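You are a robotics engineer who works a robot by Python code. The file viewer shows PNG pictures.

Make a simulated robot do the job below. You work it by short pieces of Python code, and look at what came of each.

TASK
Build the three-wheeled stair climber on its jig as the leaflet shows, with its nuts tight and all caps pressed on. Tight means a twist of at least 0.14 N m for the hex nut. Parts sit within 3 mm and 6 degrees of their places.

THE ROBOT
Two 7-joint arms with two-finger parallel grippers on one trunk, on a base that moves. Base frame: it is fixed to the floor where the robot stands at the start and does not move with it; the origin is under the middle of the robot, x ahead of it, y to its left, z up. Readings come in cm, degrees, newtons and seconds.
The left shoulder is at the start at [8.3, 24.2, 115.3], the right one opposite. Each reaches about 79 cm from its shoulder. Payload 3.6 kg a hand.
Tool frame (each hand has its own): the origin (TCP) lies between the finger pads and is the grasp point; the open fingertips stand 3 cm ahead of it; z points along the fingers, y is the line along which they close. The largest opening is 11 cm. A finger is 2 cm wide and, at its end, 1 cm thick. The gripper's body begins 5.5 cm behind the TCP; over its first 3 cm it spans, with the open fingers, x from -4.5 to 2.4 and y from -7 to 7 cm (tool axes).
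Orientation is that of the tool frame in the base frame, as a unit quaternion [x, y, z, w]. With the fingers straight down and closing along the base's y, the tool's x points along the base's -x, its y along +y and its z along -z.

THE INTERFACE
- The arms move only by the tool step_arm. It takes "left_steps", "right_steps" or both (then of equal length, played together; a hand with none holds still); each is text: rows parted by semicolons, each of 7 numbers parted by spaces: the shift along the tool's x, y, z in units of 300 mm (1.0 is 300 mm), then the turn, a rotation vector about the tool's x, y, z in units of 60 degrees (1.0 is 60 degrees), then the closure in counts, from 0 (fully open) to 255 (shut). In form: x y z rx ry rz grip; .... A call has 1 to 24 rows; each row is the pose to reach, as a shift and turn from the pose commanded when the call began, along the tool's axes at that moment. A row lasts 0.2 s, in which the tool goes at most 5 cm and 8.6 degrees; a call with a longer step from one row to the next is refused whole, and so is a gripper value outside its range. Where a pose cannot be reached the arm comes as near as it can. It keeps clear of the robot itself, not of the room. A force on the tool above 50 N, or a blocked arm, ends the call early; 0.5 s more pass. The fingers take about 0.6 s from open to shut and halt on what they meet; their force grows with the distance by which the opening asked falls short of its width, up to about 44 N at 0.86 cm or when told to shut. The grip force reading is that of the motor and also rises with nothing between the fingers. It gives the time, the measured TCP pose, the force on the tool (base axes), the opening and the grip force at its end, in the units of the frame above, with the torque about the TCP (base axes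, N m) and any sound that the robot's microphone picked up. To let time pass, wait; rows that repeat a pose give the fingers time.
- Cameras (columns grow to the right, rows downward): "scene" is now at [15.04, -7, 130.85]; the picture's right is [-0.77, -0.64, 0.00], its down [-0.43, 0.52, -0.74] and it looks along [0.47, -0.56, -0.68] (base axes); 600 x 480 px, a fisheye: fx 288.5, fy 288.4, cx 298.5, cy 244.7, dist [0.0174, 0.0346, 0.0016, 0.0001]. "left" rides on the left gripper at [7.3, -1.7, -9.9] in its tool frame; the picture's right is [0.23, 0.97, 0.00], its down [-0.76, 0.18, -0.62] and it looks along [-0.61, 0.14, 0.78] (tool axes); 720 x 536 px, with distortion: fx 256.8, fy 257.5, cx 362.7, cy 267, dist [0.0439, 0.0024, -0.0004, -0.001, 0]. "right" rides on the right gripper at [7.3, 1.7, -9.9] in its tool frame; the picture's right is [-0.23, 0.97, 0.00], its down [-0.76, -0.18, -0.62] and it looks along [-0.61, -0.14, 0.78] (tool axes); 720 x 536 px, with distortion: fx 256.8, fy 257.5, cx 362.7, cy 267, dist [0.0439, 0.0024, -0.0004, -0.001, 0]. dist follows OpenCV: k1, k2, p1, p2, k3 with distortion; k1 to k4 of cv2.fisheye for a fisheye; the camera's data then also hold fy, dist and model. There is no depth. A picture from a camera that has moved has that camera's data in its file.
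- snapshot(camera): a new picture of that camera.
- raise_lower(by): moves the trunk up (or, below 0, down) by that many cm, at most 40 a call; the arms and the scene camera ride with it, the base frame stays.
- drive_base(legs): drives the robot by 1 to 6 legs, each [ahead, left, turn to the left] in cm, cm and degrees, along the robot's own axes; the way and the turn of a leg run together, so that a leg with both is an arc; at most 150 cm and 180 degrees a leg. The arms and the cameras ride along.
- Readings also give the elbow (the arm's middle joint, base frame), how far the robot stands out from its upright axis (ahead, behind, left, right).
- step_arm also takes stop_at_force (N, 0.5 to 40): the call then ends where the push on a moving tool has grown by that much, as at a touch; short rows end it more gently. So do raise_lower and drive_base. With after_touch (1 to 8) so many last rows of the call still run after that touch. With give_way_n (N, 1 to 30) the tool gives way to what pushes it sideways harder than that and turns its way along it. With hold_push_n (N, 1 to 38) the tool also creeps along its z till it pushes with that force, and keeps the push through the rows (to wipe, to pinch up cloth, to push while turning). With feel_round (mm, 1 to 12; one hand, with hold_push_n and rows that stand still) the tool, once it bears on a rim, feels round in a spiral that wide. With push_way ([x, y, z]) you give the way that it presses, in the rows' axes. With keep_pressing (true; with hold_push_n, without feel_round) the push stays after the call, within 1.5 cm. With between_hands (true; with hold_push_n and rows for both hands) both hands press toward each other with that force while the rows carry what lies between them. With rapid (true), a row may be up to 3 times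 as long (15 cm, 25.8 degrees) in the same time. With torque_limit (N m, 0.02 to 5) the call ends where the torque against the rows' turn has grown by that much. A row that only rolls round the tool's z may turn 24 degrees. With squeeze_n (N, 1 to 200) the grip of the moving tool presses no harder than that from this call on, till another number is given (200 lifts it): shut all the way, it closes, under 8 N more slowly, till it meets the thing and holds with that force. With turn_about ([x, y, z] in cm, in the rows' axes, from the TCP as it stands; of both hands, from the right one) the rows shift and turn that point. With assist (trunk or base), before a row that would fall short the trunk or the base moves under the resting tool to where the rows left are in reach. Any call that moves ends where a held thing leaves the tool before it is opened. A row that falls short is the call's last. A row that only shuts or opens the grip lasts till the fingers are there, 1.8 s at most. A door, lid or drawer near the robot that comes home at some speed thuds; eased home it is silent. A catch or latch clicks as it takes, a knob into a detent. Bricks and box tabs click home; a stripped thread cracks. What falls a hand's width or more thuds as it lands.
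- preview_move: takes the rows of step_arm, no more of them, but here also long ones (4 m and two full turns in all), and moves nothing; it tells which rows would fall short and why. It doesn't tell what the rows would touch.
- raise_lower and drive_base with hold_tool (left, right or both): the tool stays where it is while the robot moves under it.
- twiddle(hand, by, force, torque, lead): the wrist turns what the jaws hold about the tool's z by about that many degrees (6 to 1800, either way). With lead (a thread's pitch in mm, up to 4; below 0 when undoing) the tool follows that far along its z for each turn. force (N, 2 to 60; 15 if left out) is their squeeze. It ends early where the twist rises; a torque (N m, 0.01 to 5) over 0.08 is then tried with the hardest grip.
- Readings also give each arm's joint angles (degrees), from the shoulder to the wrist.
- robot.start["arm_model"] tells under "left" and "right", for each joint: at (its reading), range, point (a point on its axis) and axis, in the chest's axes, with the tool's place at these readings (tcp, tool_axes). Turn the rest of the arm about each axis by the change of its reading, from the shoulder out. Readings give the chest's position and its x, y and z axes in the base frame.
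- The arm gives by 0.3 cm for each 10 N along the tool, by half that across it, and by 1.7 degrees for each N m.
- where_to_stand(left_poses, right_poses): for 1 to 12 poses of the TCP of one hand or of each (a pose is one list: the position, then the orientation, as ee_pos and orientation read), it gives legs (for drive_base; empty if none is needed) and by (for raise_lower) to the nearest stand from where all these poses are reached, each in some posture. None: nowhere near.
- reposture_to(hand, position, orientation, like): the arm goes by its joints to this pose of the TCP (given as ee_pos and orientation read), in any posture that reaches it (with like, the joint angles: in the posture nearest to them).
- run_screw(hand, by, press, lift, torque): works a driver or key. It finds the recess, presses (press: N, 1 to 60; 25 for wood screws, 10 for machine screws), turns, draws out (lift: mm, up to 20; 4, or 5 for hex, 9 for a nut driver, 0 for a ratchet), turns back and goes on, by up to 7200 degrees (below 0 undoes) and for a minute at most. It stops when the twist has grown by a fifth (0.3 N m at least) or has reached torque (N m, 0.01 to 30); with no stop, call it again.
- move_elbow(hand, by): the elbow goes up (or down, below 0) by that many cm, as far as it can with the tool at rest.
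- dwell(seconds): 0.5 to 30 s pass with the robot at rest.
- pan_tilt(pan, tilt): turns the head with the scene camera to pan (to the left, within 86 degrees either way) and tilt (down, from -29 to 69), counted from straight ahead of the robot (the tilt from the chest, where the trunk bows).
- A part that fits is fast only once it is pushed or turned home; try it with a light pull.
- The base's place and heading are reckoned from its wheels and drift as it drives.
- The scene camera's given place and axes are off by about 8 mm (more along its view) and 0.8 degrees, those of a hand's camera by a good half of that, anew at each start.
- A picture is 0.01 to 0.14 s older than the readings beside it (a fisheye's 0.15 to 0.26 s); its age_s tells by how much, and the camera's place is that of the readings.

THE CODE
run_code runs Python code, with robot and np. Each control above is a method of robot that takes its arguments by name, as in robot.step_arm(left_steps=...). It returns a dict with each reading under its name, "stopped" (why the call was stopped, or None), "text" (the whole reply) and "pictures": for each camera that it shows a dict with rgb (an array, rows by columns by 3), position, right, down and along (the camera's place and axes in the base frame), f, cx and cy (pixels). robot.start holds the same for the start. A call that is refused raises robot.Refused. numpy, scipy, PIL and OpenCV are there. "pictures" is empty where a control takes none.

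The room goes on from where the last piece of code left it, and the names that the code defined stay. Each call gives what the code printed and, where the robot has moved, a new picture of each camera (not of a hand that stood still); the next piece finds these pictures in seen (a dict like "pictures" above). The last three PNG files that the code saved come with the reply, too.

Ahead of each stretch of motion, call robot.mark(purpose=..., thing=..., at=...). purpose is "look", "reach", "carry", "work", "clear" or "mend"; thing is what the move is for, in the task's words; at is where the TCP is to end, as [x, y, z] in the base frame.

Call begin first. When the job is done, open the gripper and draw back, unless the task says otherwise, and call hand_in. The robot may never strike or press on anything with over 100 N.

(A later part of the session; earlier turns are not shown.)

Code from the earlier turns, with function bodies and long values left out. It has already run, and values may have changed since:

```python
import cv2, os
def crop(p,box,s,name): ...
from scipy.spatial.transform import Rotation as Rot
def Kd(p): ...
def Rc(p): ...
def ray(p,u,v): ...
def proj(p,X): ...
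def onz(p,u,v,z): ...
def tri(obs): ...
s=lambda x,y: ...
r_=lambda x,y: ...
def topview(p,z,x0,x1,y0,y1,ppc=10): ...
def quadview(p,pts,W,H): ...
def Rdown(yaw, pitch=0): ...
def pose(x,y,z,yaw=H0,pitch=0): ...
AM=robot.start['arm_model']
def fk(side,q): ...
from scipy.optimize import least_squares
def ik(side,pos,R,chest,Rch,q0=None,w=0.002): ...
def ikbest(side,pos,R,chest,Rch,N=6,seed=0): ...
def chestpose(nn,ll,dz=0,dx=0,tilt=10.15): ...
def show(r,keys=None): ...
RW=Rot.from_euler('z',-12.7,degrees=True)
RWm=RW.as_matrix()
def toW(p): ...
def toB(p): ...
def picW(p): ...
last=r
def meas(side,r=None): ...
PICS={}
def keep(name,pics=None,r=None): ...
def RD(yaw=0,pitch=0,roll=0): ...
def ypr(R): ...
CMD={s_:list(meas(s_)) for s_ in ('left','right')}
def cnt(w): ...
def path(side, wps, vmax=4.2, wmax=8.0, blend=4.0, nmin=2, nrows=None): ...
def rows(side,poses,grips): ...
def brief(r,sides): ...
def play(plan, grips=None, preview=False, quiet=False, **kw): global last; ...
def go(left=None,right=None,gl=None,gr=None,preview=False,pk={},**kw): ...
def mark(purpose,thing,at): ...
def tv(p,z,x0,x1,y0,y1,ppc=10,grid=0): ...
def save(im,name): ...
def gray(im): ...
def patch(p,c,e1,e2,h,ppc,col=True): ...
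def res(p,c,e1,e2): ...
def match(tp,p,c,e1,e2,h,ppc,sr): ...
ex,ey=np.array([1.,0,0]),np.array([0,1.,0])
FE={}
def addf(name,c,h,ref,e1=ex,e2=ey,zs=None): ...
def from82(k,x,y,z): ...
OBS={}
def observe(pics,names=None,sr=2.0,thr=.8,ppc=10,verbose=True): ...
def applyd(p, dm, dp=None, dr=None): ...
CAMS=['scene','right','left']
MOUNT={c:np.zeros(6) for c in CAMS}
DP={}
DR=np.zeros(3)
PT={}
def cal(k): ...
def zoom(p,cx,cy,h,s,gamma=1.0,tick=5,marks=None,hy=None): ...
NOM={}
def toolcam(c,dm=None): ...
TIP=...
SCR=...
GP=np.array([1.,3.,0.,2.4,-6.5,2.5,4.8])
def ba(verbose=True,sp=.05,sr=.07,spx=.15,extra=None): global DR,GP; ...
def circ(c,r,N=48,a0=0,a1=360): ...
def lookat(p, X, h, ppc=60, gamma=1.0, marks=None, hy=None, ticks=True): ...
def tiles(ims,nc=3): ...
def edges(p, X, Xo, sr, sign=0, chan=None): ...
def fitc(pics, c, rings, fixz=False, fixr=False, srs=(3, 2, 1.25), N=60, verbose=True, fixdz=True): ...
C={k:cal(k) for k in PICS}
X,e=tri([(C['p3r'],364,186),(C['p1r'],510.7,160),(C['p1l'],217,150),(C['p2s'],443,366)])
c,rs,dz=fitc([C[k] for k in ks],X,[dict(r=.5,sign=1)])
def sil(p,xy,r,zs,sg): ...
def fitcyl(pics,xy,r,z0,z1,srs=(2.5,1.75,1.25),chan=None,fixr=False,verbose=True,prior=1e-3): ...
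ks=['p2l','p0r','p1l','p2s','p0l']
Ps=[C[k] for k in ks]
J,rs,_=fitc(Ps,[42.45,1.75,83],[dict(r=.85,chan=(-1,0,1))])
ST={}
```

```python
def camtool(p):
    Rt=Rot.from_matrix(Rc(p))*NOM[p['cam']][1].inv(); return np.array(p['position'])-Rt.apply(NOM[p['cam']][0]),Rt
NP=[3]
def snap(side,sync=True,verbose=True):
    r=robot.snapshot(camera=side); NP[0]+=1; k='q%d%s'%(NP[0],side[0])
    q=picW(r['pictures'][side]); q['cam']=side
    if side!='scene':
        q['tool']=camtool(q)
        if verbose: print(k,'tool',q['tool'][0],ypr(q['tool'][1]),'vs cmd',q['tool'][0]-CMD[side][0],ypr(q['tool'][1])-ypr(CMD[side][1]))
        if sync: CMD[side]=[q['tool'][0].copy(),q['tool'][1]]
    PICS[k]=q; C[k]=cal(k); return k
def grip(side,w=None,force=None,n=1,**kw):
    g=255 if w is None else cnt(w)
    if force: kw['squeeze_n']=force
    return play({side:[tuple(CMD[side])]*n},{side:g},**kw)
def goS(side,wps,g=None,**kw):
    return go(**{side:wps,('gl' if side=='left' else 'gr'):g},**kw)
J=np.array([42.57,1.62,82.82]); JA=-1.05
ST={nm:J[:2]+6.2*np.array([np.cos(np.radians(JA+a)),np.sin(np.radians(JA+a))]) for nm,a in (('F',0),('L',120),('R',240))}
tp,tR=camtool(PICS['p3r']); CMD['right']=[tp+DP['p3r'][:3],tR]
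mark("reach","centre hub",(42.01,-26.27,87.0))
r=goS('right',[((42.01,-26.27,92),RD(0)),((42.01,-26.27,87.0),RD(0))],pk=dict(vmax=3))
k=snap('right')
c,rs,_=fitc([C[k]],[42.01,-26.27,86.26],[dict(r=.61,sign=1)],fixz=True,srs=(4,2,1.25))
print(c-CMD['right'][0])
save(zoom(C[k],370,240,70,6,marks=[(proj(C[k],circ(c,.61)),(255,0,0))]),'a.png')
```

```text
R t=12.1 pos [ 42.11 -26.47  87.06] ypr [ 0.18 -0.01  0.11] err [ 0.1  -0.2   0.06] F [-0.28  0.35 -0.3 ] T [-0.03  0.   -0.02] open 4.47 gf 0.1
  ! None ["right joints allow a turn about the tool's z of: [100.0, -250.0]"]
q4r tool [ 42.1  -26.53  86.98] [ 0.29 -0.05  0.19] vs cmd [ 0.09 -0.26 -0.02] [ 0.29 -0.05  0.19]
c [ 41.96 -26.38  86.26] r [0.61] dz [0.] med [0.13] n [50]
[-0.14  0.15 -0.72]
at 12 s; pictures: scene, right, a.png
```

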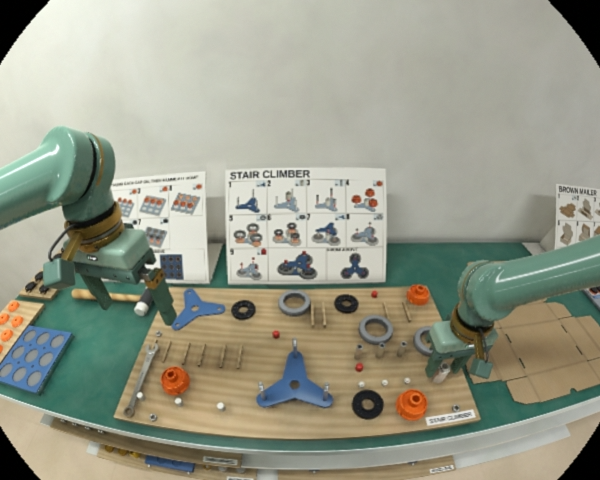

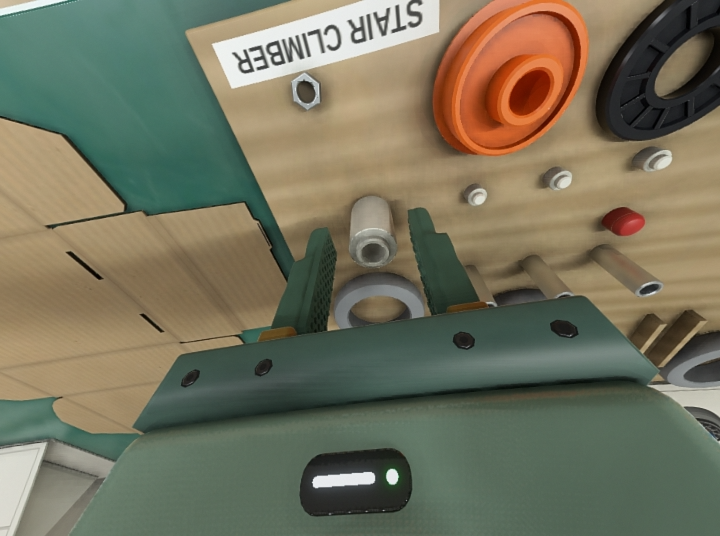

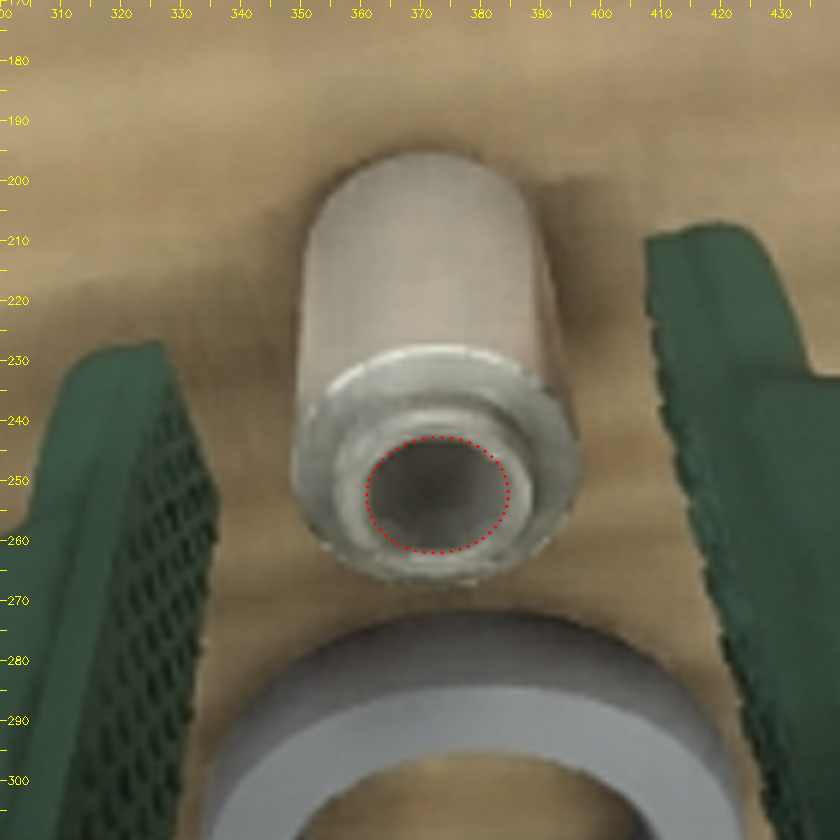

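```python
p=np.array([41.96,-26.38,86.98])
r=play({'right':[(p,RD(0))]*4},{'right':255},squeeze_n=20)
mark("carry","centre hub",(J[0],J[1],88.0))
r=goS('right',[((42,-26.3,97),RD(0)),((J[0],J[1],97),RD(0)),((J[0],J[1],92),RD(0))])
k=snap('right')
save(zoom(C[k],370,170,160,4,hy=130),'a.png')
```

```text
R t=13.4 pos [ 42.13 -26.34  87.15] ypr [-0.27 -0.2  -0.25] err [0.17 0.04 0.17] F [-0.55  0.18 -0.1 ] T [-0.01  0.03 -0.02] open 2.51 gf 17.0
  ! None ["right joints allow a turn about the tool's z of: [100.0, -250.0]"]
R t=16.0 pos [ 42.36 -11.4   97.08] ypr [-0.27 -0.2  -0.25] err [ -0.21 -13.02   5.08] F [-0.09 -0.94 -0.6 ] T [0.02 0.   0.03] open 2.47 gf 17.1
  ! None ['right hand out of reach, approached as far as the arm can: row 7 (row 7: joint 1, 2 at its end (1 is at the shoulder); short by 3.3 cm and 0.0 degrees)', "right joints allow a turn about the tool's z of: [60.0, -280.0]"]
q5r tool [ 42.4  -11.29  97.  ] [-0.37 -0.25 -0.26] vs cmd [ 0.04  0.11 -0.08] [-0.37 -0.25 -0.26]
at 16 s; pictures: scene, right, a.png
```

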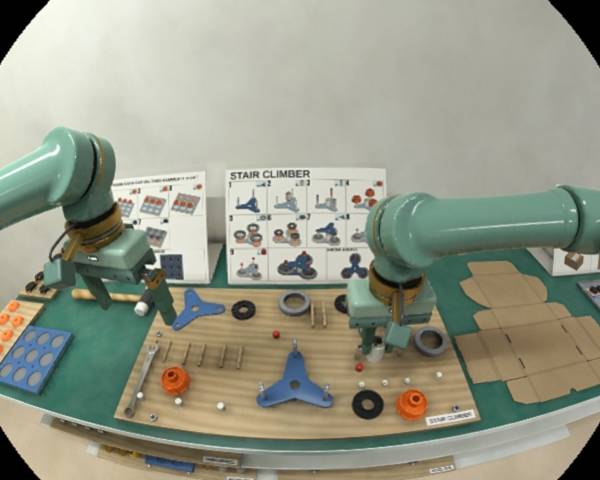

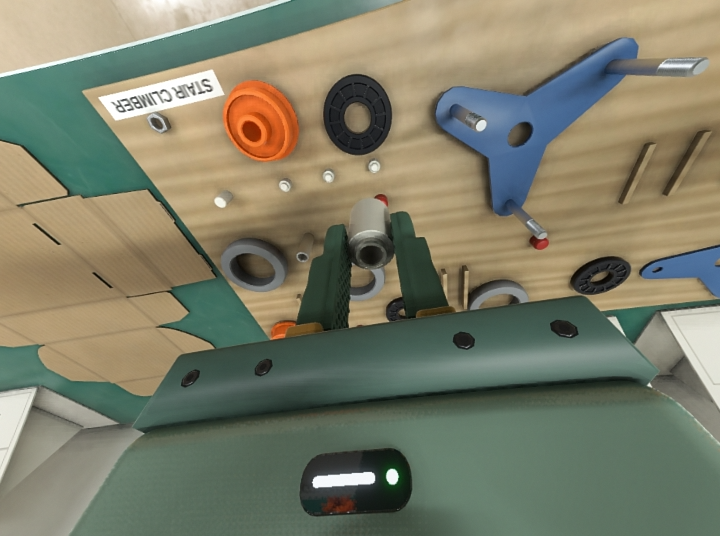

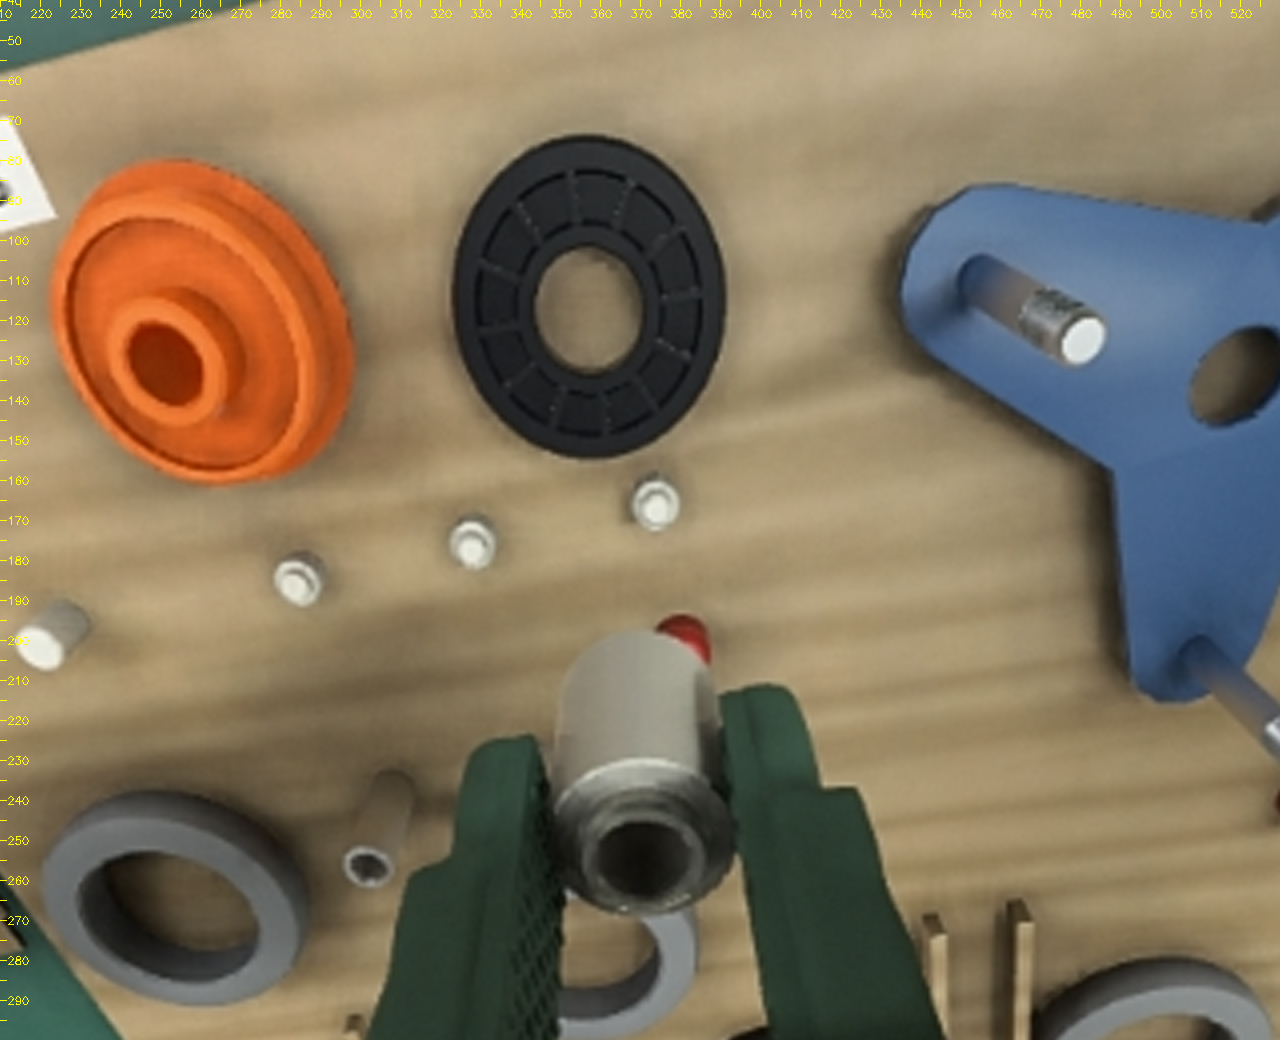

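```python
print(last['right_joint angles'],last['chest position'],last['chest axes'],toW(last['right_elbow']))
def chestW(r=None):
    r=r or last; return toW(r['chest position']),RWm.T@np.array(r['chest axes']).T
ch,Rch=chestW()
p,R,_=fk('right',last['right_joint angles']); print(ch+Rch@p,meas('right')[0])
r=goS('right',[((J[0],J[1],97),RD(0)),((J[0],J[1],92),RD(0))],preview=True)
def ikall(side,pos,R,N=30,seed=1):
    rng=np.random.default_rng(seed); lo,hi=np.array(AM[side]['range']).T; out=[]
    for i in range(N):
        q0=lo+(hi-lo)*rng.uniform(.05,.95,7)
        q,e=ik(side,pos,R.as_matrix(),ch,Rch,q0,w=0.0003)
        if e<.1:
            q,e=ik(side,pos,R.as_matrix(),ch,Rch,.5*(q+(lo+hi)/2),w=0.003)
            if e<.2 and not any(abs(q-o).max()<12 for o in out): out.append(q)
    return out
for q in ikall('right',[J[0],J[1],92],RD(0)):
    print(q.round(0),'elbow',ch+Rch@fk('right',q)[2][3])
```

```text
[-66.5, 146.7, 76.0, 116.3, 126.2, -95.4, 109.9] [14.68, -44.03, 115.64] [[0.9599, -0.219, -0.1752], [0.2225, 0.9749, 0.0], [0.1708, -0.0389, 0.9845]] [ 34.86 -38.72 121.27]
[ 42.42 -11.49  97.05] [ 42.36 -11.4   97.08]
right hand would fall short: row 1, 2, 3, 4, 5, 6 (row 1: joint 1, 2 at its end (1 is at the shoulder); short by 1.9 cm and 0.0 degrees; another posture of the arm reaches the last pose; with assist the robot looks for a place from which the rows are in reach)
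[ 103.   10. -102.  100.  120.  -94.  117.] elbow [ 39.28 -26.59 116.6 ]
[ 118.    4. -118.  100.  -95.   73. -114.] elbow [ 38.25 -23.99 123.74]
[  90.   11.  -87.  100.  118. -113.  125.] elbow [ 38.85 -27.08 110.26]
[ 127.   -1. -127.  100.  -80.   61. -114.] elbow [ 36.71 -21.25 127.72]
[ 114.    7. -113.  100.  123.  -80.  111.] elbow [ 38.76 -25.06 121.57]
at 16 s; pictures: scene
```

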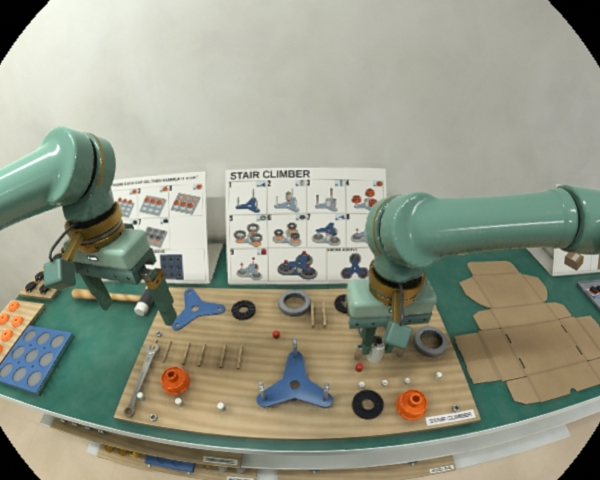

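```python
q0=np.array(last['right_joint angles'])
for zz in (97,100):
  for like in ([114,7,-113,100,123,-80,111],[103,10,-102,100,120,-94,117]):
    q1,e=ik('right',[J[0],J[1],zz],RD(0).as_matrix(),ch,Rch,like,w=.002); print(q1.round(0),e)
    for t in np.linspace(0,1,7):
        p,R,pts=fk('right',q0+(q1-q0)*t); print('  ',ch+Rch@p,ypr(Rot.from_matrix(Rch@R)),'elbow',ch+Rch@pts[3])
```

```text
[ 119.    8. -110.  100.  131.  -84.  110.] 0.0001858802712877895
   [ 42.42 -11.49  97.05] [-0.33 -0.18 -0.37] elbow [ 35.08 -38.9  121.06]
   [ 46.68 -33.6  102.45] [-34.13   9.38  -3.6 ] elbow [ 23.   -48.97 127.12]
   [ 42.48 -44.47 100.29] [-60.03  -0.32   9.1 ] elbow [ 12.33 -54.65 120.73]
   [ 43.49 -37.44  93.5 ] [-60.58 -21.62  21.26] elbow [ 12.85 -54.33 108.7 ]
   [ 46.94 -18.56  93.98] [-36.53 -31.65  32.65] elbow [ 24.08 -48.1  103.15]
   [43.91 -1.89 97.63] [-12.01 -21.68  27.36] elbow [ 35.81 -37.7  110.12]
   [42.57  1.62 97.  ] [-0.  0.  0.] elbow [ 37.94 -25.6  124.67]
[110.  10. -99. 100. 128. -97. 118.] 0.00017042438403872212
   [ 42.42 -11.49  97.05] [-0.33 -0.18 -0.37] elbow [ 35.08 -38.9  121.06]
   [ 46.78 -33.58 102.39] [-33.19  10.23  -5.2 ] elbow [ 23.45 -48.81 126.9 ]
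   [ 42.2  -45.43 100.5 ] [-59.61   2.73   5.31] elbow [ 12.76 -54.52 121.06]
   [ 42.19 -40.3   92.98] [-63.41 -17.16  15.15] elbow [ 12.16 -54.54 109.2 ]
   [ 46.23 -22.79  91.76] [-43.09 -28.85  24.82] elbow [ 22.23 -48.8  102.28]
   [45.05 -5.26 95.88] [-16.99 -20.81  23.18] elbow [ 34.43 -38.78 106.91]
   [42.57  1.62 97.  ] [0. 0. 0.] elbow [ 38.92 -26.8  120.08]
[ 123.    8. -108.  100.  136.  -87.  110.] 0.00030086982412880057
   [ 42.42 -11.49  97.05] [-0.33 -0.18 -0.37] elbow [ 35.08 -38.9  121.06]
   [ 46.69 -33.45 102.95] [-34.01   9.39  -3.38] elbow [ 22.92 -48.94 127.3 ]
   [ 42.61 -44.23 101.33] [-59.59  -0.53   9.92] elbow [ 12.25 -54.62 120.93]
   [ 43.85 -37.39  95.2 ] [-59.22 -21.84  22.94] elbow [ 12.99 -54.37 109.01]
   [ 47.37 -18.86  96.32] [-34.41 -31.23  34.72] elbow [ 24.43 -48.25 103.92]
   [ 44.24  -2.27 100.39] [-10.5  -21.12  28.36] elbow [ 35.92 -37.92 111.53]
   [ 42.57   1.62 100.  ] [-0.  0.  0.] elbow [ 37.32 -25.86 126.43]
[113.  10. -98. 100. 133. -99. 118.] 0.00027965187595797766
   [ 42.42 -11.49  97.05] [-0.33 -0.18 -0.37] elbow [ 35.08 -38.9  121.06]
   [ 46.79 -33.44 102.9 ] [-33.28  10.2   -4.84] elbow [ 23.33 -48.79 127.08]
   [ 42.36 -45.13 101.49] [-59.52   2.28   6.37] elbow [ 12.65 -54.51 121.21]
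   [ 42.66 -40.03  94.62] [-62.4  -17.89  17.01] elbow [ 12.34 -54.55 109.41]
   [ 46.79 -22.74  94.18] [-41.08 -29.07  27.24] elbow [ 22.74 -48.86 102.97]
   [45.39 -5.36 98.76] [-15.44 -20.57  24.54] elbow [ 34.81 -38.87 108.38]
   [ 42.57   1.62 100.  ] [0. 0. 0.] elbow [ 38.54 -26.87 122.08]
at 16 s; pictures: none, as the robot has not moved
```

```python
def repost(side,p,R,like):
    global last
    r=robot.reposture_to(hand=side,position=[float(x) for x in toB(p)],orientation=[float(x) for x in (RW*R).as_quat()],like=[float(x) for x in like])
    last=r; CMD[side]=[np.array(p,float),R]; brief(r,[side]); print(r[side+'_joint angles']); return r
mark("carry","centre hub",(J[0],J[1],88.0))
try:
    r=repost('right',[J[0],J[1],99],RD(0),[121,8,-109,100,134,-86,110])
except robot.Refused as e: print('refused',e)
```

```text
refused it found no way there; nothing moved
at 16 s; pictures: scene
```

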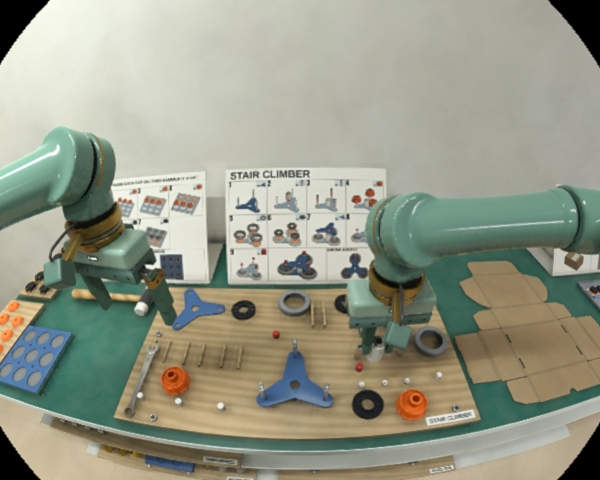

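```python
p0=meas('right')[0]
def segd(p,a,b):
    t=np.clip((p-a)@(b-a)/((b-a)@(b-a)),0,1); return np.linalg.norm(p-a-t*(b-a))
cands=[]
for x in (38,42,46):
 for y in (-12,-18,-24,-28,-32):
  for like in ([120,40,-100,120,140,-100,95],[130,40,-110,120,150,-90,90],[110,40,-100,120,130,-100,100]):
    e1=np.array([x,y,99.]); q1,e=ik('right',e1,RD(0).as_matrix(),ch,Rch,like,w=.002)
    Pp=np.array([ch+Rch@fk('right',q0+(q1-q0)*t)[0] for t in np.linspace(0,1,21)])
    d=max(segd(p,p0,e1) for p in Pp); cands.append((d,e1,q1,Pp[:,2].min(),Pp[:,1].min()))
for d,e1,q1,zm,ym in cands:
    if d<20: print('%.1f'%d,e1,q1.round(0),'zmin %.1f ymin %.1f'%(zm,ym))
```

```text
18.5 [ 38. -28.  99.] [ 119.   68. -105.  131.  130. -105.   95.] zmin 97.1 ymin -45.7
18.4 [ 38. -28.  99.] [ 130.   66. -118.  131.  129.  -99.   91.] zmin 97.0 ymin -45.9
18.4 [ 38. -28.  99.] [ 115.   68. -101.  131.  130. -108.   96.] zmin 97.1 ymin -45.6
16.4 [ 38. -32.  99.] [ 118.   75. -105.  129.  130. -109.   88.] zmin 97.1 ymin -47.4
16.8 [ 38. -32.  99.] [ 130.   74. -118.  129.  129. -104.   86.] zmin 97.1 ymin -47.6
16.3 [ 38. -32.  99.] [ 114.   75. -100.  129.  131. -110.   90.] zmin 97.1 ymin -47.3
19.9 [ 42. -28.  99.] [ 117.   63. -105.  122.  130. -104.   90.] zmin 96.6 ymin -46.9
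19.6 [ 42. -28.  99.] [ 128.   61. -118.  122.  129.  -97.   86.] zmin 96.2 ymin -46.8
19.8 [ 42. -28.  99.] [ 113.   64. -100.  122.  130. -107.   92.] zmin 96.7 ymin -46.9
17.7 [ 42. -32.  99.] [ 117.   69. -105.  120.  130. -107.   84.] zmin 96.9 ymin -48.4
17.7 [ 42. -32.  99.] [ 128.   68. -118.  120.  129. -100.   81.] zmin 96.4 ymin -48.4
17.7 [ 42. -32.  99.] [ 113.   69. -100.  120.  130. -109.   86.] zmin 97.1 ymin -48.4
19.6 [ 46. -32.  99.] [ 116.   64. -104.  111.  130. -106.   80.] zmin 96.0 ymin -49.6
19.3 [ 46. -32.  99.] [ 126.   62. -118.  111.  130.  -98.   76.] zmin 95.3 ymin -49.3
19.7 [ 46. -32.  99.] [ 111.   64.  -99.  111.  130. -109.   81.] zmin 96.2 ymin -49.7
at 16 s; pictures: none, as the robot has not moved
```

```python
mark("mend","centre hub (arm posture at joint limit)",(39,-29,99))
r=repost('right',[39,-29,99],RD(0),[119,68,-105,129,130,-105,93])
def ok(r): return r['text'].startswith('every row is in reach')
wp=[((J[0],J[1],98),RD(0)),((J[0],J[1],92),RD(0))]
pv=goS('right',wp,preview=True)
if ok(pv):
    mark("carry","centre hub",(J[0],J[1],88.0))
    r=goS('right',wp); print(r['right_joint angles'])
    k=snap('right')
    save(zoom(C[k],370,170,160,4,hy=130),'a.png')
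```

```text
R t=22.4 pos [ 39.08 -28.91  99.01] ypr [-0.04 -0.13  0.1 ] err [0.08 0.09 0.01] F [ 0.35  0.28 -0.1 ] T [-0.04  0.02  0.  ] open 2.47 gf 17.3
[120.1, 68.8, -105.7, 128.8, 131.0, -106.2, 92.5]
every row is in reach
R t=25.0 pos [42.46  1.52 92.06] ypr [-0.04 -0.14  0.22] err [-0.11 -0.1   0.06] F [ 0.29 -1.27 -0.7 ] T [-0.    0.02  0.04] open 2.47 gf 16.9
  ! None ["right joints allow a turn about the tool's z of: [100.0, -320.0]"]
[108.0, 9.3, -104.9, 100.5, 121.4, -89.4, 115.9]
q6r tool [42.45  1.66 91.91] [-0.16 -0.06  0.26] vs cmd [-0.12  0.04 -0.09] [-0.16 -0.06  0.26]
at 25 s; pictures: scene, right, a.png
```

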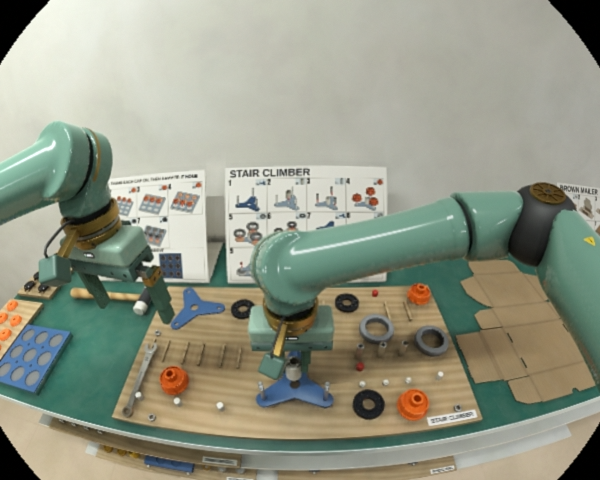

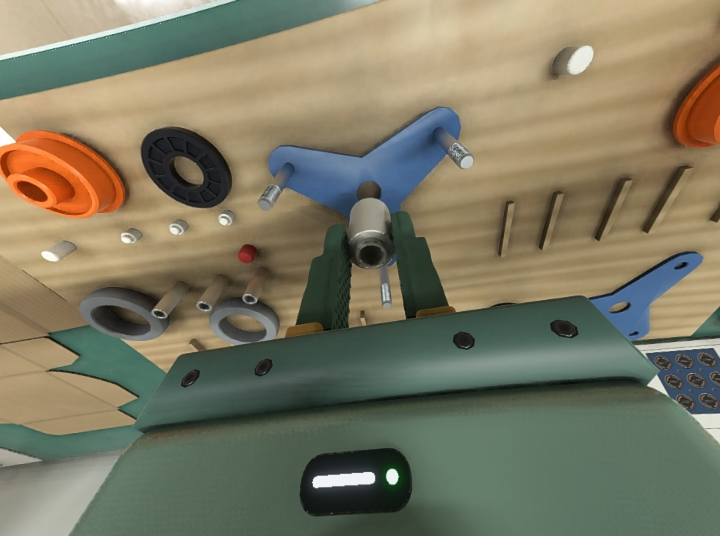

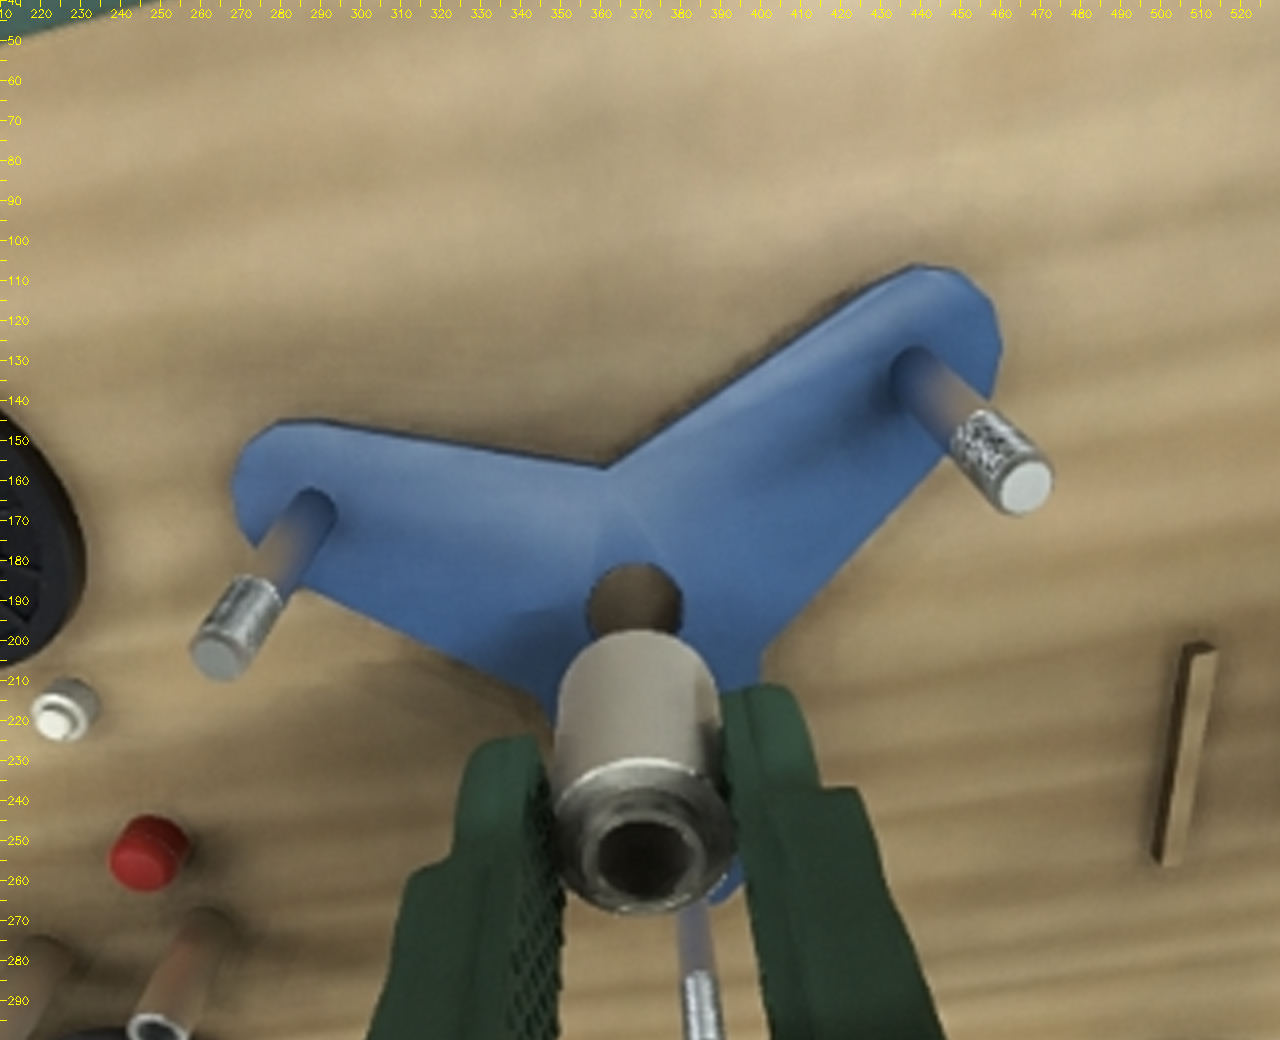

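```python
CF={}
def addc(nm,c,r,sign=0,chan=None,arc=(0,360)):
    CF[nm]=dict(r=r,sign=sign,chan=chan,arc=arc); FE[nm]=dict(c=np.array(c,float)); OBS.setdefault(nm,{})
def obsc(nm,ks,srs=(3,2,1.25),tol=.35,verbose=False):
    g=CF[nm]; c0=PT.get(nm,FE[nm]['c']); out=[]
    for k in ks:
        try:
            c,rs,_=fitc([C[k]],c0,[dict(r=g['r'],sign=g['sign'],chan=g['chan'],arc=g['arc'])],fixz=True,srs=srs,verbose=False)
        except Exception as e: continue
        good=abs(rs[0]-g['r'])<.07 and np.linalg.norm(c-c0)<tol
        out.append('%s %s r%.2f%s'%(k,c[:2]-c0[:2],rs[0],'' if good else ' X'))
        if good: OBS[nm][k]=proj(C[k],c)[0]
    print(nm,' | '.join(out))
print(tri([(C['q6r'],466.3,161.3),(C['q5r'],699,66)]),tri([(C['q6r'],264,204),(C['q5r'],480.7,125)]))
save(tiles([lookat(C[k],np.r_[ST[nm],88.9],1.2,100,marks=[(circ(np.r_[ST[nm],88.9],.3,10),(255,0,0))]) for nm in ST for k in ['q5r','q6r','p2l','p0r']],4),'a.png')
addc('J',J,.84,chan=(-1,0,1))
obsc('J',['q5r','q6r','p2l','p0r','p1l','p2s','p0l'])
```

```text
(array([39.69,  7.13, 88.88]), [0.03, 0.03]) (array([39.47, -3.54, 88.88]), [0.06, 0.06])
J q5r [0.1  0.05] r0.91 | q6r [-0.   0.1] r0.91 | p2l [0.05 0.17] r0.88 | p0r [-0.05  0.02] r0.87 | p1l [ 0.   -0.02] r0.84 | p2s [0.02 0.01] r0.84 | p0l [ 0.02 -0.04] r0.82
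at 25 s; pictures: a.png
```

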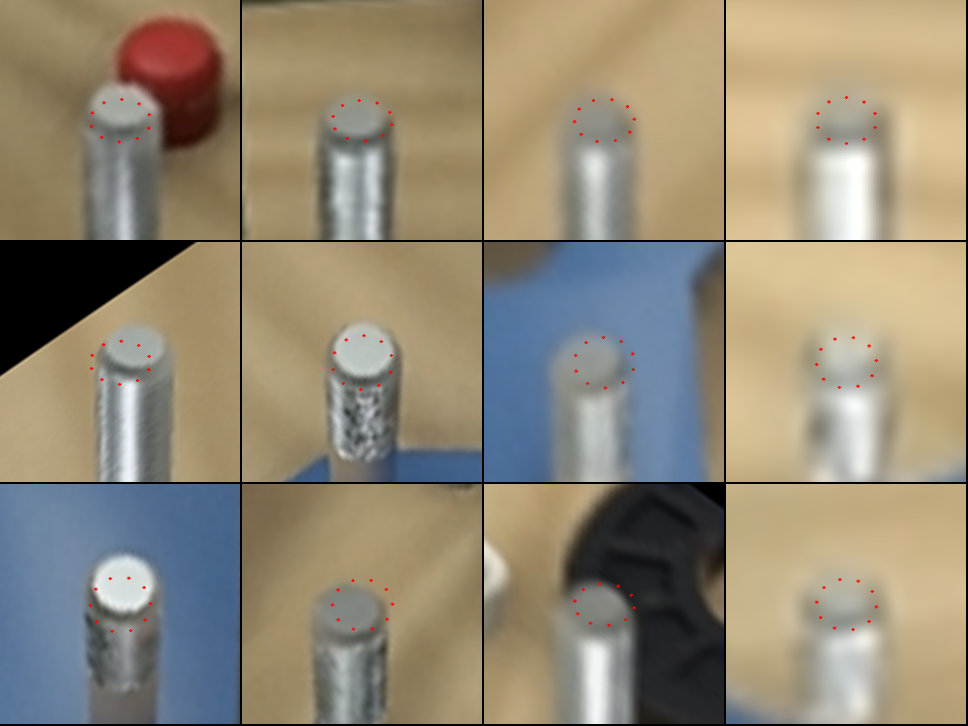

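```python
def unlook(p,X,dx,dy):
    X=np.array(X,float); o=np.array(p['position']); d=X-o; d/=np.linalg.norm(d)
    a=np.cross(d,[0,0,1]); a/=np.linalg.norm(a); b=np.cross(d,a); return proj(p,X+dx*a+dy*b)[0]
T={'F':[(122,104),(116,117),(116,122),(120,117)],'L':[(134,105),(122,113),(110,118),(119,116)],'R':[(125,100),(111,126),(114,121),(119,120)]}
for nm in T:
    addc('st'+nm,np.r_[ST[nm],88.9],.3)
    for k,(x,y) in zip(['q5r','q6r','p2l','p0r'],T[nm]): OBS['st'+nm][k]=unlook(C[k],np.r_[ST[nm],88.9],(x-120)/100,(y-120)/100)
del OBS['J']['q6r']
pg={'pgH':tri([(C['q5r'],220,202),(C['q6r'],48.5,254)])[0],'pgA':tri([(C['q6r'],580,59),(C['p2l'],281,92),(C['p0r'],435.5,205.3)])[0],
 'pgB':tri([(C['p2l'],360,101),(C['p1l'],523,192),(C['p2s'],177,401)])[0],'pgC':tri([(C['p2l'],435,108),(C['p1l'],564,203),(C['p0r'],525.3,206)])[0],
 'pg1':tri([(C['q5r'],373.7,166.8),(C['q6r'],223.4,220),(C['q4r'],661,160)])[0],'pg2':tri([(C['q5r'],327.7,177),(C['q6r'],174.5,229),(C['q4r'],563,180)])[0],'pg3':tri([(C['q5r'],284,186),(C['q6r'],126,238),(C['q4r'],478,197)])[0]}
print(pg)
for nm in ('pgH','pgA','pgB','pgC'): addc(nm,pg[nm],.55,sign=-1)
for nm in ('pg1','pg2','pg3'): addc(nm,pg[nm],.25,sign=-1)
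save(tiles([lookat(C[k],pg[nm],1.2,70,marks=[(circ(pg[nm],CF[nm]['r'],10),(255,0,0))]) for nm in pg for k in ['q4r','q5r','q6r','p3r','p2l','p0r','p1l']],7),'a.png')
```

```text
{'pgH': array([ 42.02, -26.26,  82.97]), 'pgA': array([37.92, 14.84, 82.91]), 'pgB': array([38.06, 23.11, 83.  ]), 'pgC': array([38.28, 31.23, 82.93]), 'pg1': array([ 42.37, -10.76,  82.35]), 'pg2': array([ 42.29, -15.26,  82.3 ]), 'pg3': array([ 42.2 , -19.79,  82.25])}
at 25 s; pictures: a.png
```

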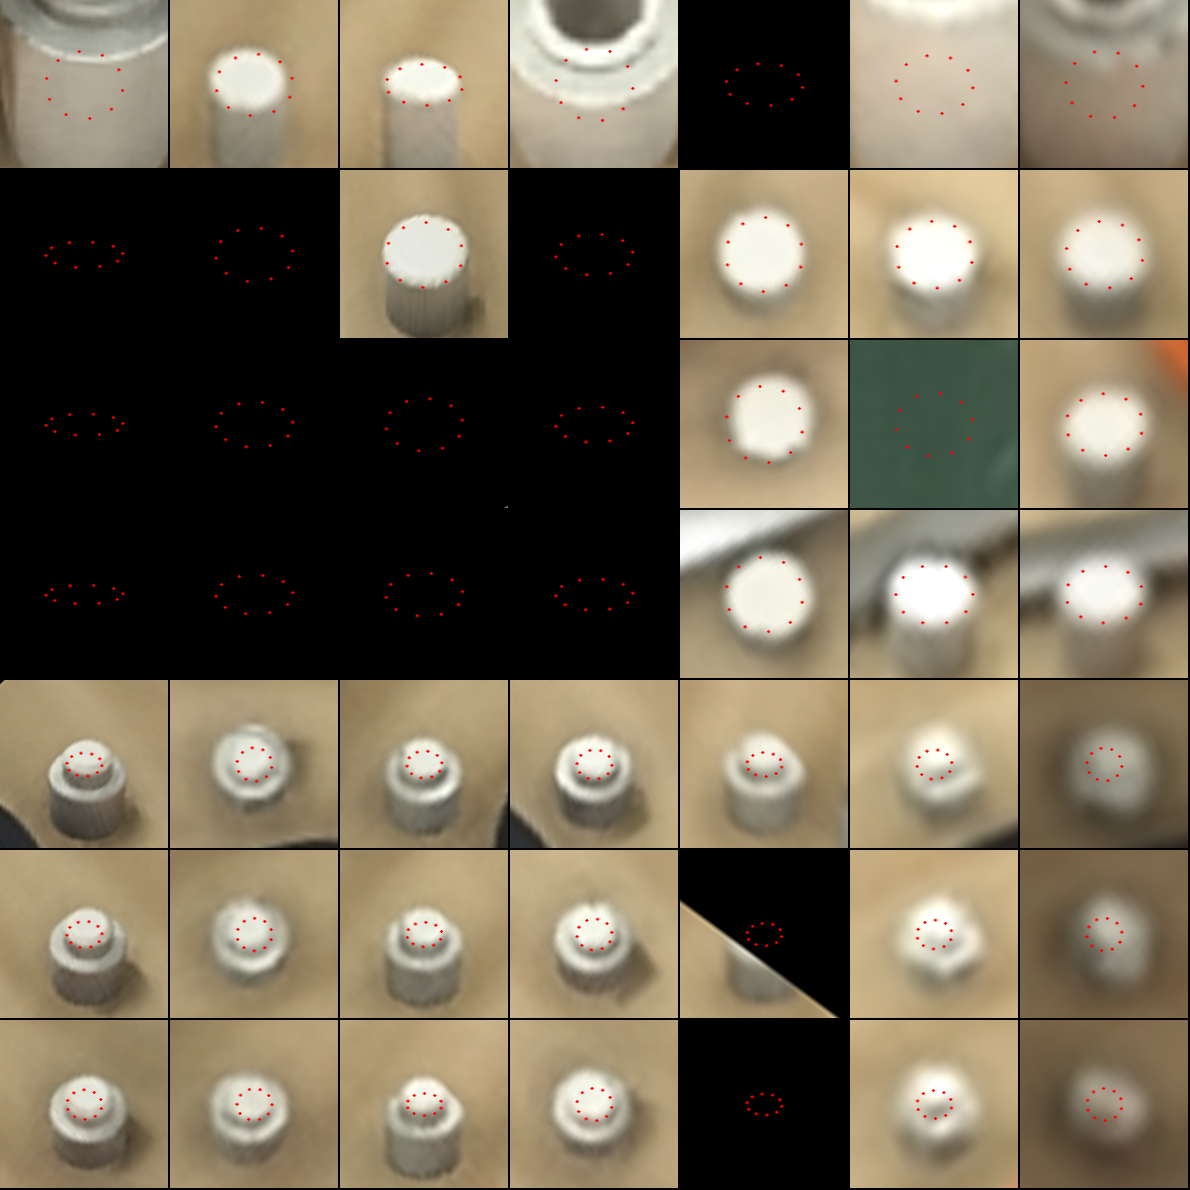

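```python
for nm in ('pgA','pgB','pgC'): CF[nm]['r']=.6
CF['pgH']['r']=.53
obsc('pgH',['q5r','q6r']); obsc('pgA',['q6r','p2l','p0r','p1l','p2s','p0l']); obsc('pgB',['p2l','p1l','p2s','p0l']); obsc('pgC',['p2l','p0r','p1l','p2s'])
for nm in ('pg1','pg2','pg3'):
    CF[nm]['r']=.3
    for k in ['q4r','q5r','q6r','p3r']:
        # top face: small bright disc, matched by a rectified patch
        tp,_=patch(C['q4r'],pg[nm],ex,ey,.45,40); m=match(tp,C[k],pg[nm],ex,ey,.45,40,.3)
        if m and m[1]>.7: OBS[nm][k]=m[0]
    print(nm,list(OBS[nm]))
def obsp(nm,ks,thr=.8,ppc=15):
    f=FE[nm]; ref=C[f['ref']]; c=onz(ref,*OBS[nm][f['ref']],PT[nm][2]); tp,_=patch(ref,c,f['e1'],f['e2'],f['h'],ppc)
    for k in ks:
        m=match(tp,C[k],c,f['e1'],f['e2'],f['h'],ppc,.8)
        if m and m[1]>thr: OBS[nm][k]=m[0]; print(nm,k,'%.2f'%m[1],m[0]-proj(C[k],PT[nm])[0],end=' | ')
for nm in ['lab0','lab1','lab2','bk3','bk1','cb0','cb1','cb3','cb4','cb6','cb7','tp0','tp1','tp2','nutR']: obsp(nm,['q4r','q5r','q6r'])
def sym(x,names,X):
    S3=np.array([X[names.index('st'+a)] for a in 'FLR']); j=X[names.index('J')]
    d=np.linalg.norm(S3[:,:2]-np.roll(S3[:,:2],1,0),axis=1)
    return np.r_[(d-d.mean())/.01,(S3[:,2]-S3[:,2].mean())/.01,(S3[:,:2].mean(0)-j[:2])/.01]
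print(); ba(extra=sym,spx=.25)
for k in PICS: C[k]=cal(k)
for nm in ['J','stF','stL','stR','lab0','lab1','lab2','pgH','pgA','pgB','pgC']: print(nm,PT[nm])
```

```text
pgH q5r [ 0.13 -0.04] r0.53 | q6r [ 0.06 -0.07] r0.54
pgA q6r [0.03 0.05] r0.60 | p2l [ 0.06 -0.02] r0.60 | p0r [0.   0.02] r0.61 | p1l [0.01 0.04] r0.60 | p2s [0.06 0.01] r0.60 | p0l [ 0.16 -0.26] r0.61
pgB p2l [ 0.09 -0.11] r0.58 | p1l [ 0.01 -0.05] r0.60 | p2s [ 0.08 -0.15] r0.59 | p0l [ 0.13 -0.31] r0.62
pgC p2l [ 0.06 -0.04] r0.60 | p0r [-0.02  0.06] r0.61 | p1l [-0.02  0.09] r0.60 | p2s [ 0.06 -0.06] r0.60
pg1 ['q4r', 'q5r', 'p3r']
pg2 ['q4r', 'p3r']
pg3 ['q4r', 'p3r']
lab0 q5r 0.91 [2.4  0.93] | lab1 q5r 0.93 [2.38 0.82] | lab2 q4r 0.95 [-1.86  0.88] | lab2 q5r 0.95 [2.92 0.64] | bk3 q5r 0.91 [0.86 1.19] | bk3 q6r 0.92 [ 1.89 -0.35] | cb0 q4r 0.97 [-0.3  -0.08] | cb0 q5r 0.98 [ 1.53 -0.27] | cb1 q4r 0.97 [-0.13  0.03] | cb1 q5r 0.97 [ 2.   -0.21] | cb3 q4r 0.98 [-0.47  0.2 ] | cb3 q5r 0.97 [ 2.33 -0.06] | cb4 q4r 0.98 [-0.49 -0.08] | cb4 q5r 0.96 [ 1.16 -0.37] | cb4 q6r 0.93 [ 2.39 -1.17] | cb7 q4r 0.99 [-1.    0.25] | cb7 q5r 0.98 [2.08 0.1 ] | tp2 q6r 0.82 [ 0.01 -1.68] | nutR q4r 0.95 [-1.79  1.2 ] | nutR q5r 0.90 [2.95 0.83] | 
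scene [-0.45  0.66 -0.92  0.59  0.04  0.96] +- [0.09 0.11 0.08 0.09 0.09 0.07]
right [-0.38 -0.21 -0.43 -0.22 -0.07  0.03] +- [0.01 0.05 0.07 0.07 0.05 0.04]
left [ 0.03 -0.02  0.38  0.45 -0.12 -0.48] +- [0.02 0.05 0.07 0.07 0.05 0.04]
drift [-0.06  0.24  0.24] GP [ 0.96  2.96  0.09  2.32 -6.45  2.54  4.63] +- [0.01 0.08 0.02 0.04 0.07 0.02 0.04] cost 66.64130652554952 284
p0l 3 rms 0.05 max 0.11 [-0.01  0.03 -0.02  0.05  0.03 -0.  ]
p0r 23 rms 0.13 max 0.44 [ 0.05 -0.03 -0.02  0.03  0.02 -0.04]
p0s 17 rms 0.09 max 0.25 [-0.03  0.    0.01 -0.04  0.   -0.01]
p1l 20 rms 0.12 max 0.44 [-0.03  0.04 -0.01 -0.02  0.03 -0.06]
p1r 14 rms 0.06 max 0.17 [ 0.03 -0.01 -0.02 -0.03 -0.02  0.01]
p2l 15 rms 0.14 max 0.37 [-0.01  0.01  0.03 -0.01 -0.02  0.03]
p2r 11 rms 0.04 max 0.08 [ 0.   -0.01 -0.01  0.    0.01 -0.01]
p2s 33 rms 0.12 max 0.56 [ 0.02  0.02 -0.01  0.05  0.01  0.  ]
p3r 15 rms 0.08 max 0.25 [ 0.02 -0.07 -0.03 -0.03 -0.03  0.02]
q4r 10 rms 0.08 max 0.15 [ 0.01  0.08  0.02  0.06  0.01 -0.07]
q5r 16 rms 0.12 max 0.36 [-0.06 -0.05  0.   -0.07  0.01  0.08]
q6r 8 rms 0.15 max 0.37 [ 0.01 -0.02  0.07 -0.04 -0.02 -0.01]
tipright 7 rms 0.41 max 0.97 
scrright 4 rms 0.18 max 0.28 
tipleft 4 rms 0.35 max 0.81 
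scrleft 4 rms 0.30 max 0.64 
J [42.65  1.66 82.64]
stF [48.83  1.52 88.93]
stL [39.67  7.07 88.93]
stR [39.44 -3.64 88.93]
lab0 [ 33.4  -23.17  81.46]
lab1 [ 33.4  -26.46  81.45]
lab2 [ 33.19 -30.78  81.46]
pgH [ 42.04 -26.3   83.13]
pgA [37.96 14.84 83.  ]
pgB [38.13 23.   83.05]
pgC [38.28 31.17 83.07]
at 25 s; pictures: none, as the robot has not moved
```

```python
J=np.array([42.65,1.65,82.8]); ST={a:PT['st'+a][:2].copy() for a in 'FLR'}; ZS=88.93; ZB=81.48
def toolof(k):
    p,R=PICS[k]['tool']; d=DP.get(k,np.zeros(6)); return p+d[:3],Rot.from_rotvec(np.radians(d[3:]))*R
def inhand(k):
    # camera in an upright frame whose origin is the TCP (hand at yaw 0)
    c=PICS[k]['cam']; q=toolcam(c); M=RD(0).as_matrix(); q=dict(q)
    for a in ('position','right','down','along'): q[a]=M@q[a]
    q['rgb']=PICS[k]['rgb']; return q
for k in ('q4r','q6r'):
    H=inhand(k)
    c,rs,dz=fitc([H],[-.1,.1 if k=='q4r' else 0,-.75],[dict(r=.61,sign=1)],fixz=True,srs=(4,2,1.25))
    c2,rs,dz=fitc([H],c-[0,0,4.35],[dict(r=1.29,arc=('near',60))],fixz=True,fixr=True,srs=(4,2,1.25))
    fitcyl([H],c,1.29,-4.8,-3.2,fixr=True,prior=1)
save(zoom(H,370,225,50,8,marks=[(proj(H,circ(c,.61)),(255,0,0)),(proj(H,circ(c2,1.29)),(0,255,0)),(proj(H,circ(c-[0,0,.35],1.29)),(0,255,255))]),'a.png')
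print(toolof('q6r')[0],ypr(toolof('q6r')[1]))
```

```text
c [-0.12  0.15 -0.75] r [0.62] dz [0.] med [0.11] n [50]
c [-0.06  0.12 -5.1 ] r [1.29] dz [0.] med [0.08] n [60]
cyl [-0.13  0.14] r 1.290 res [-0.    0.01]
c [-0.03  0.01 -0.75] r [0.61] dz [0.] med [0.18] n [52]
c [ 0.04  0.01 -5.1 ] r [1.29] dz [0.] med [0.05] n [60]
cyl [-0.04  0.03] r 1.290 res [ 0.01 -0.03]
[42.46  1.64 91.98] [-0.17 -0.05  0.23]
at 25 s; pictures: a.png
```

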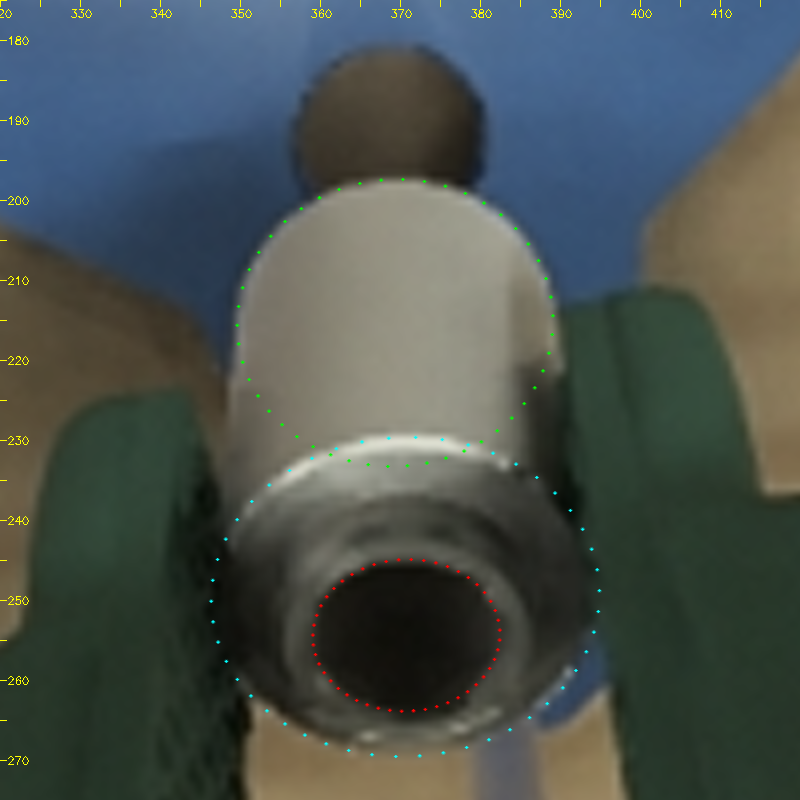

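```python
def syncto(side,k): CMD[side]=list(toolof(k))
syncto('right','q6r')
t=np.array([J[0]+.03,J[1]-.01,0])
mark("carry","centre hub",t+[0,0,87.9])
r=play({'right':[(t+[0,0,z],RD(0)) for z in (91,89.6,88.7,88.3,88.0,87.75,87.75,87.75)]},stop_at_force=10)
k=snap('right',sync=False)
save(zoom(C[k],370,200,120,5,hy=100),'a.png')
```

```text
R t=27.5 pos [42.73  1.62 87.97] ypr [ 0.3  -0.18 -0.48] err [ 0.05 -0.02  0.22] F [-0.96 -0.73  6.3 ] T [ 0.02  0.01 -0.01] open 2.47 gf 17.1
  ! None ["right joints allow a turn about the tool's z of: [100.0, -310.0]"]
q7r tool [42.62  1.72 87.84] [ 0.29 -0.19 -0.31] vs cmd [-0.06  0.08  0.09] [ 0.29 -0.19 -0.31]
at 28 s; pictures: scene, right, a.png
```

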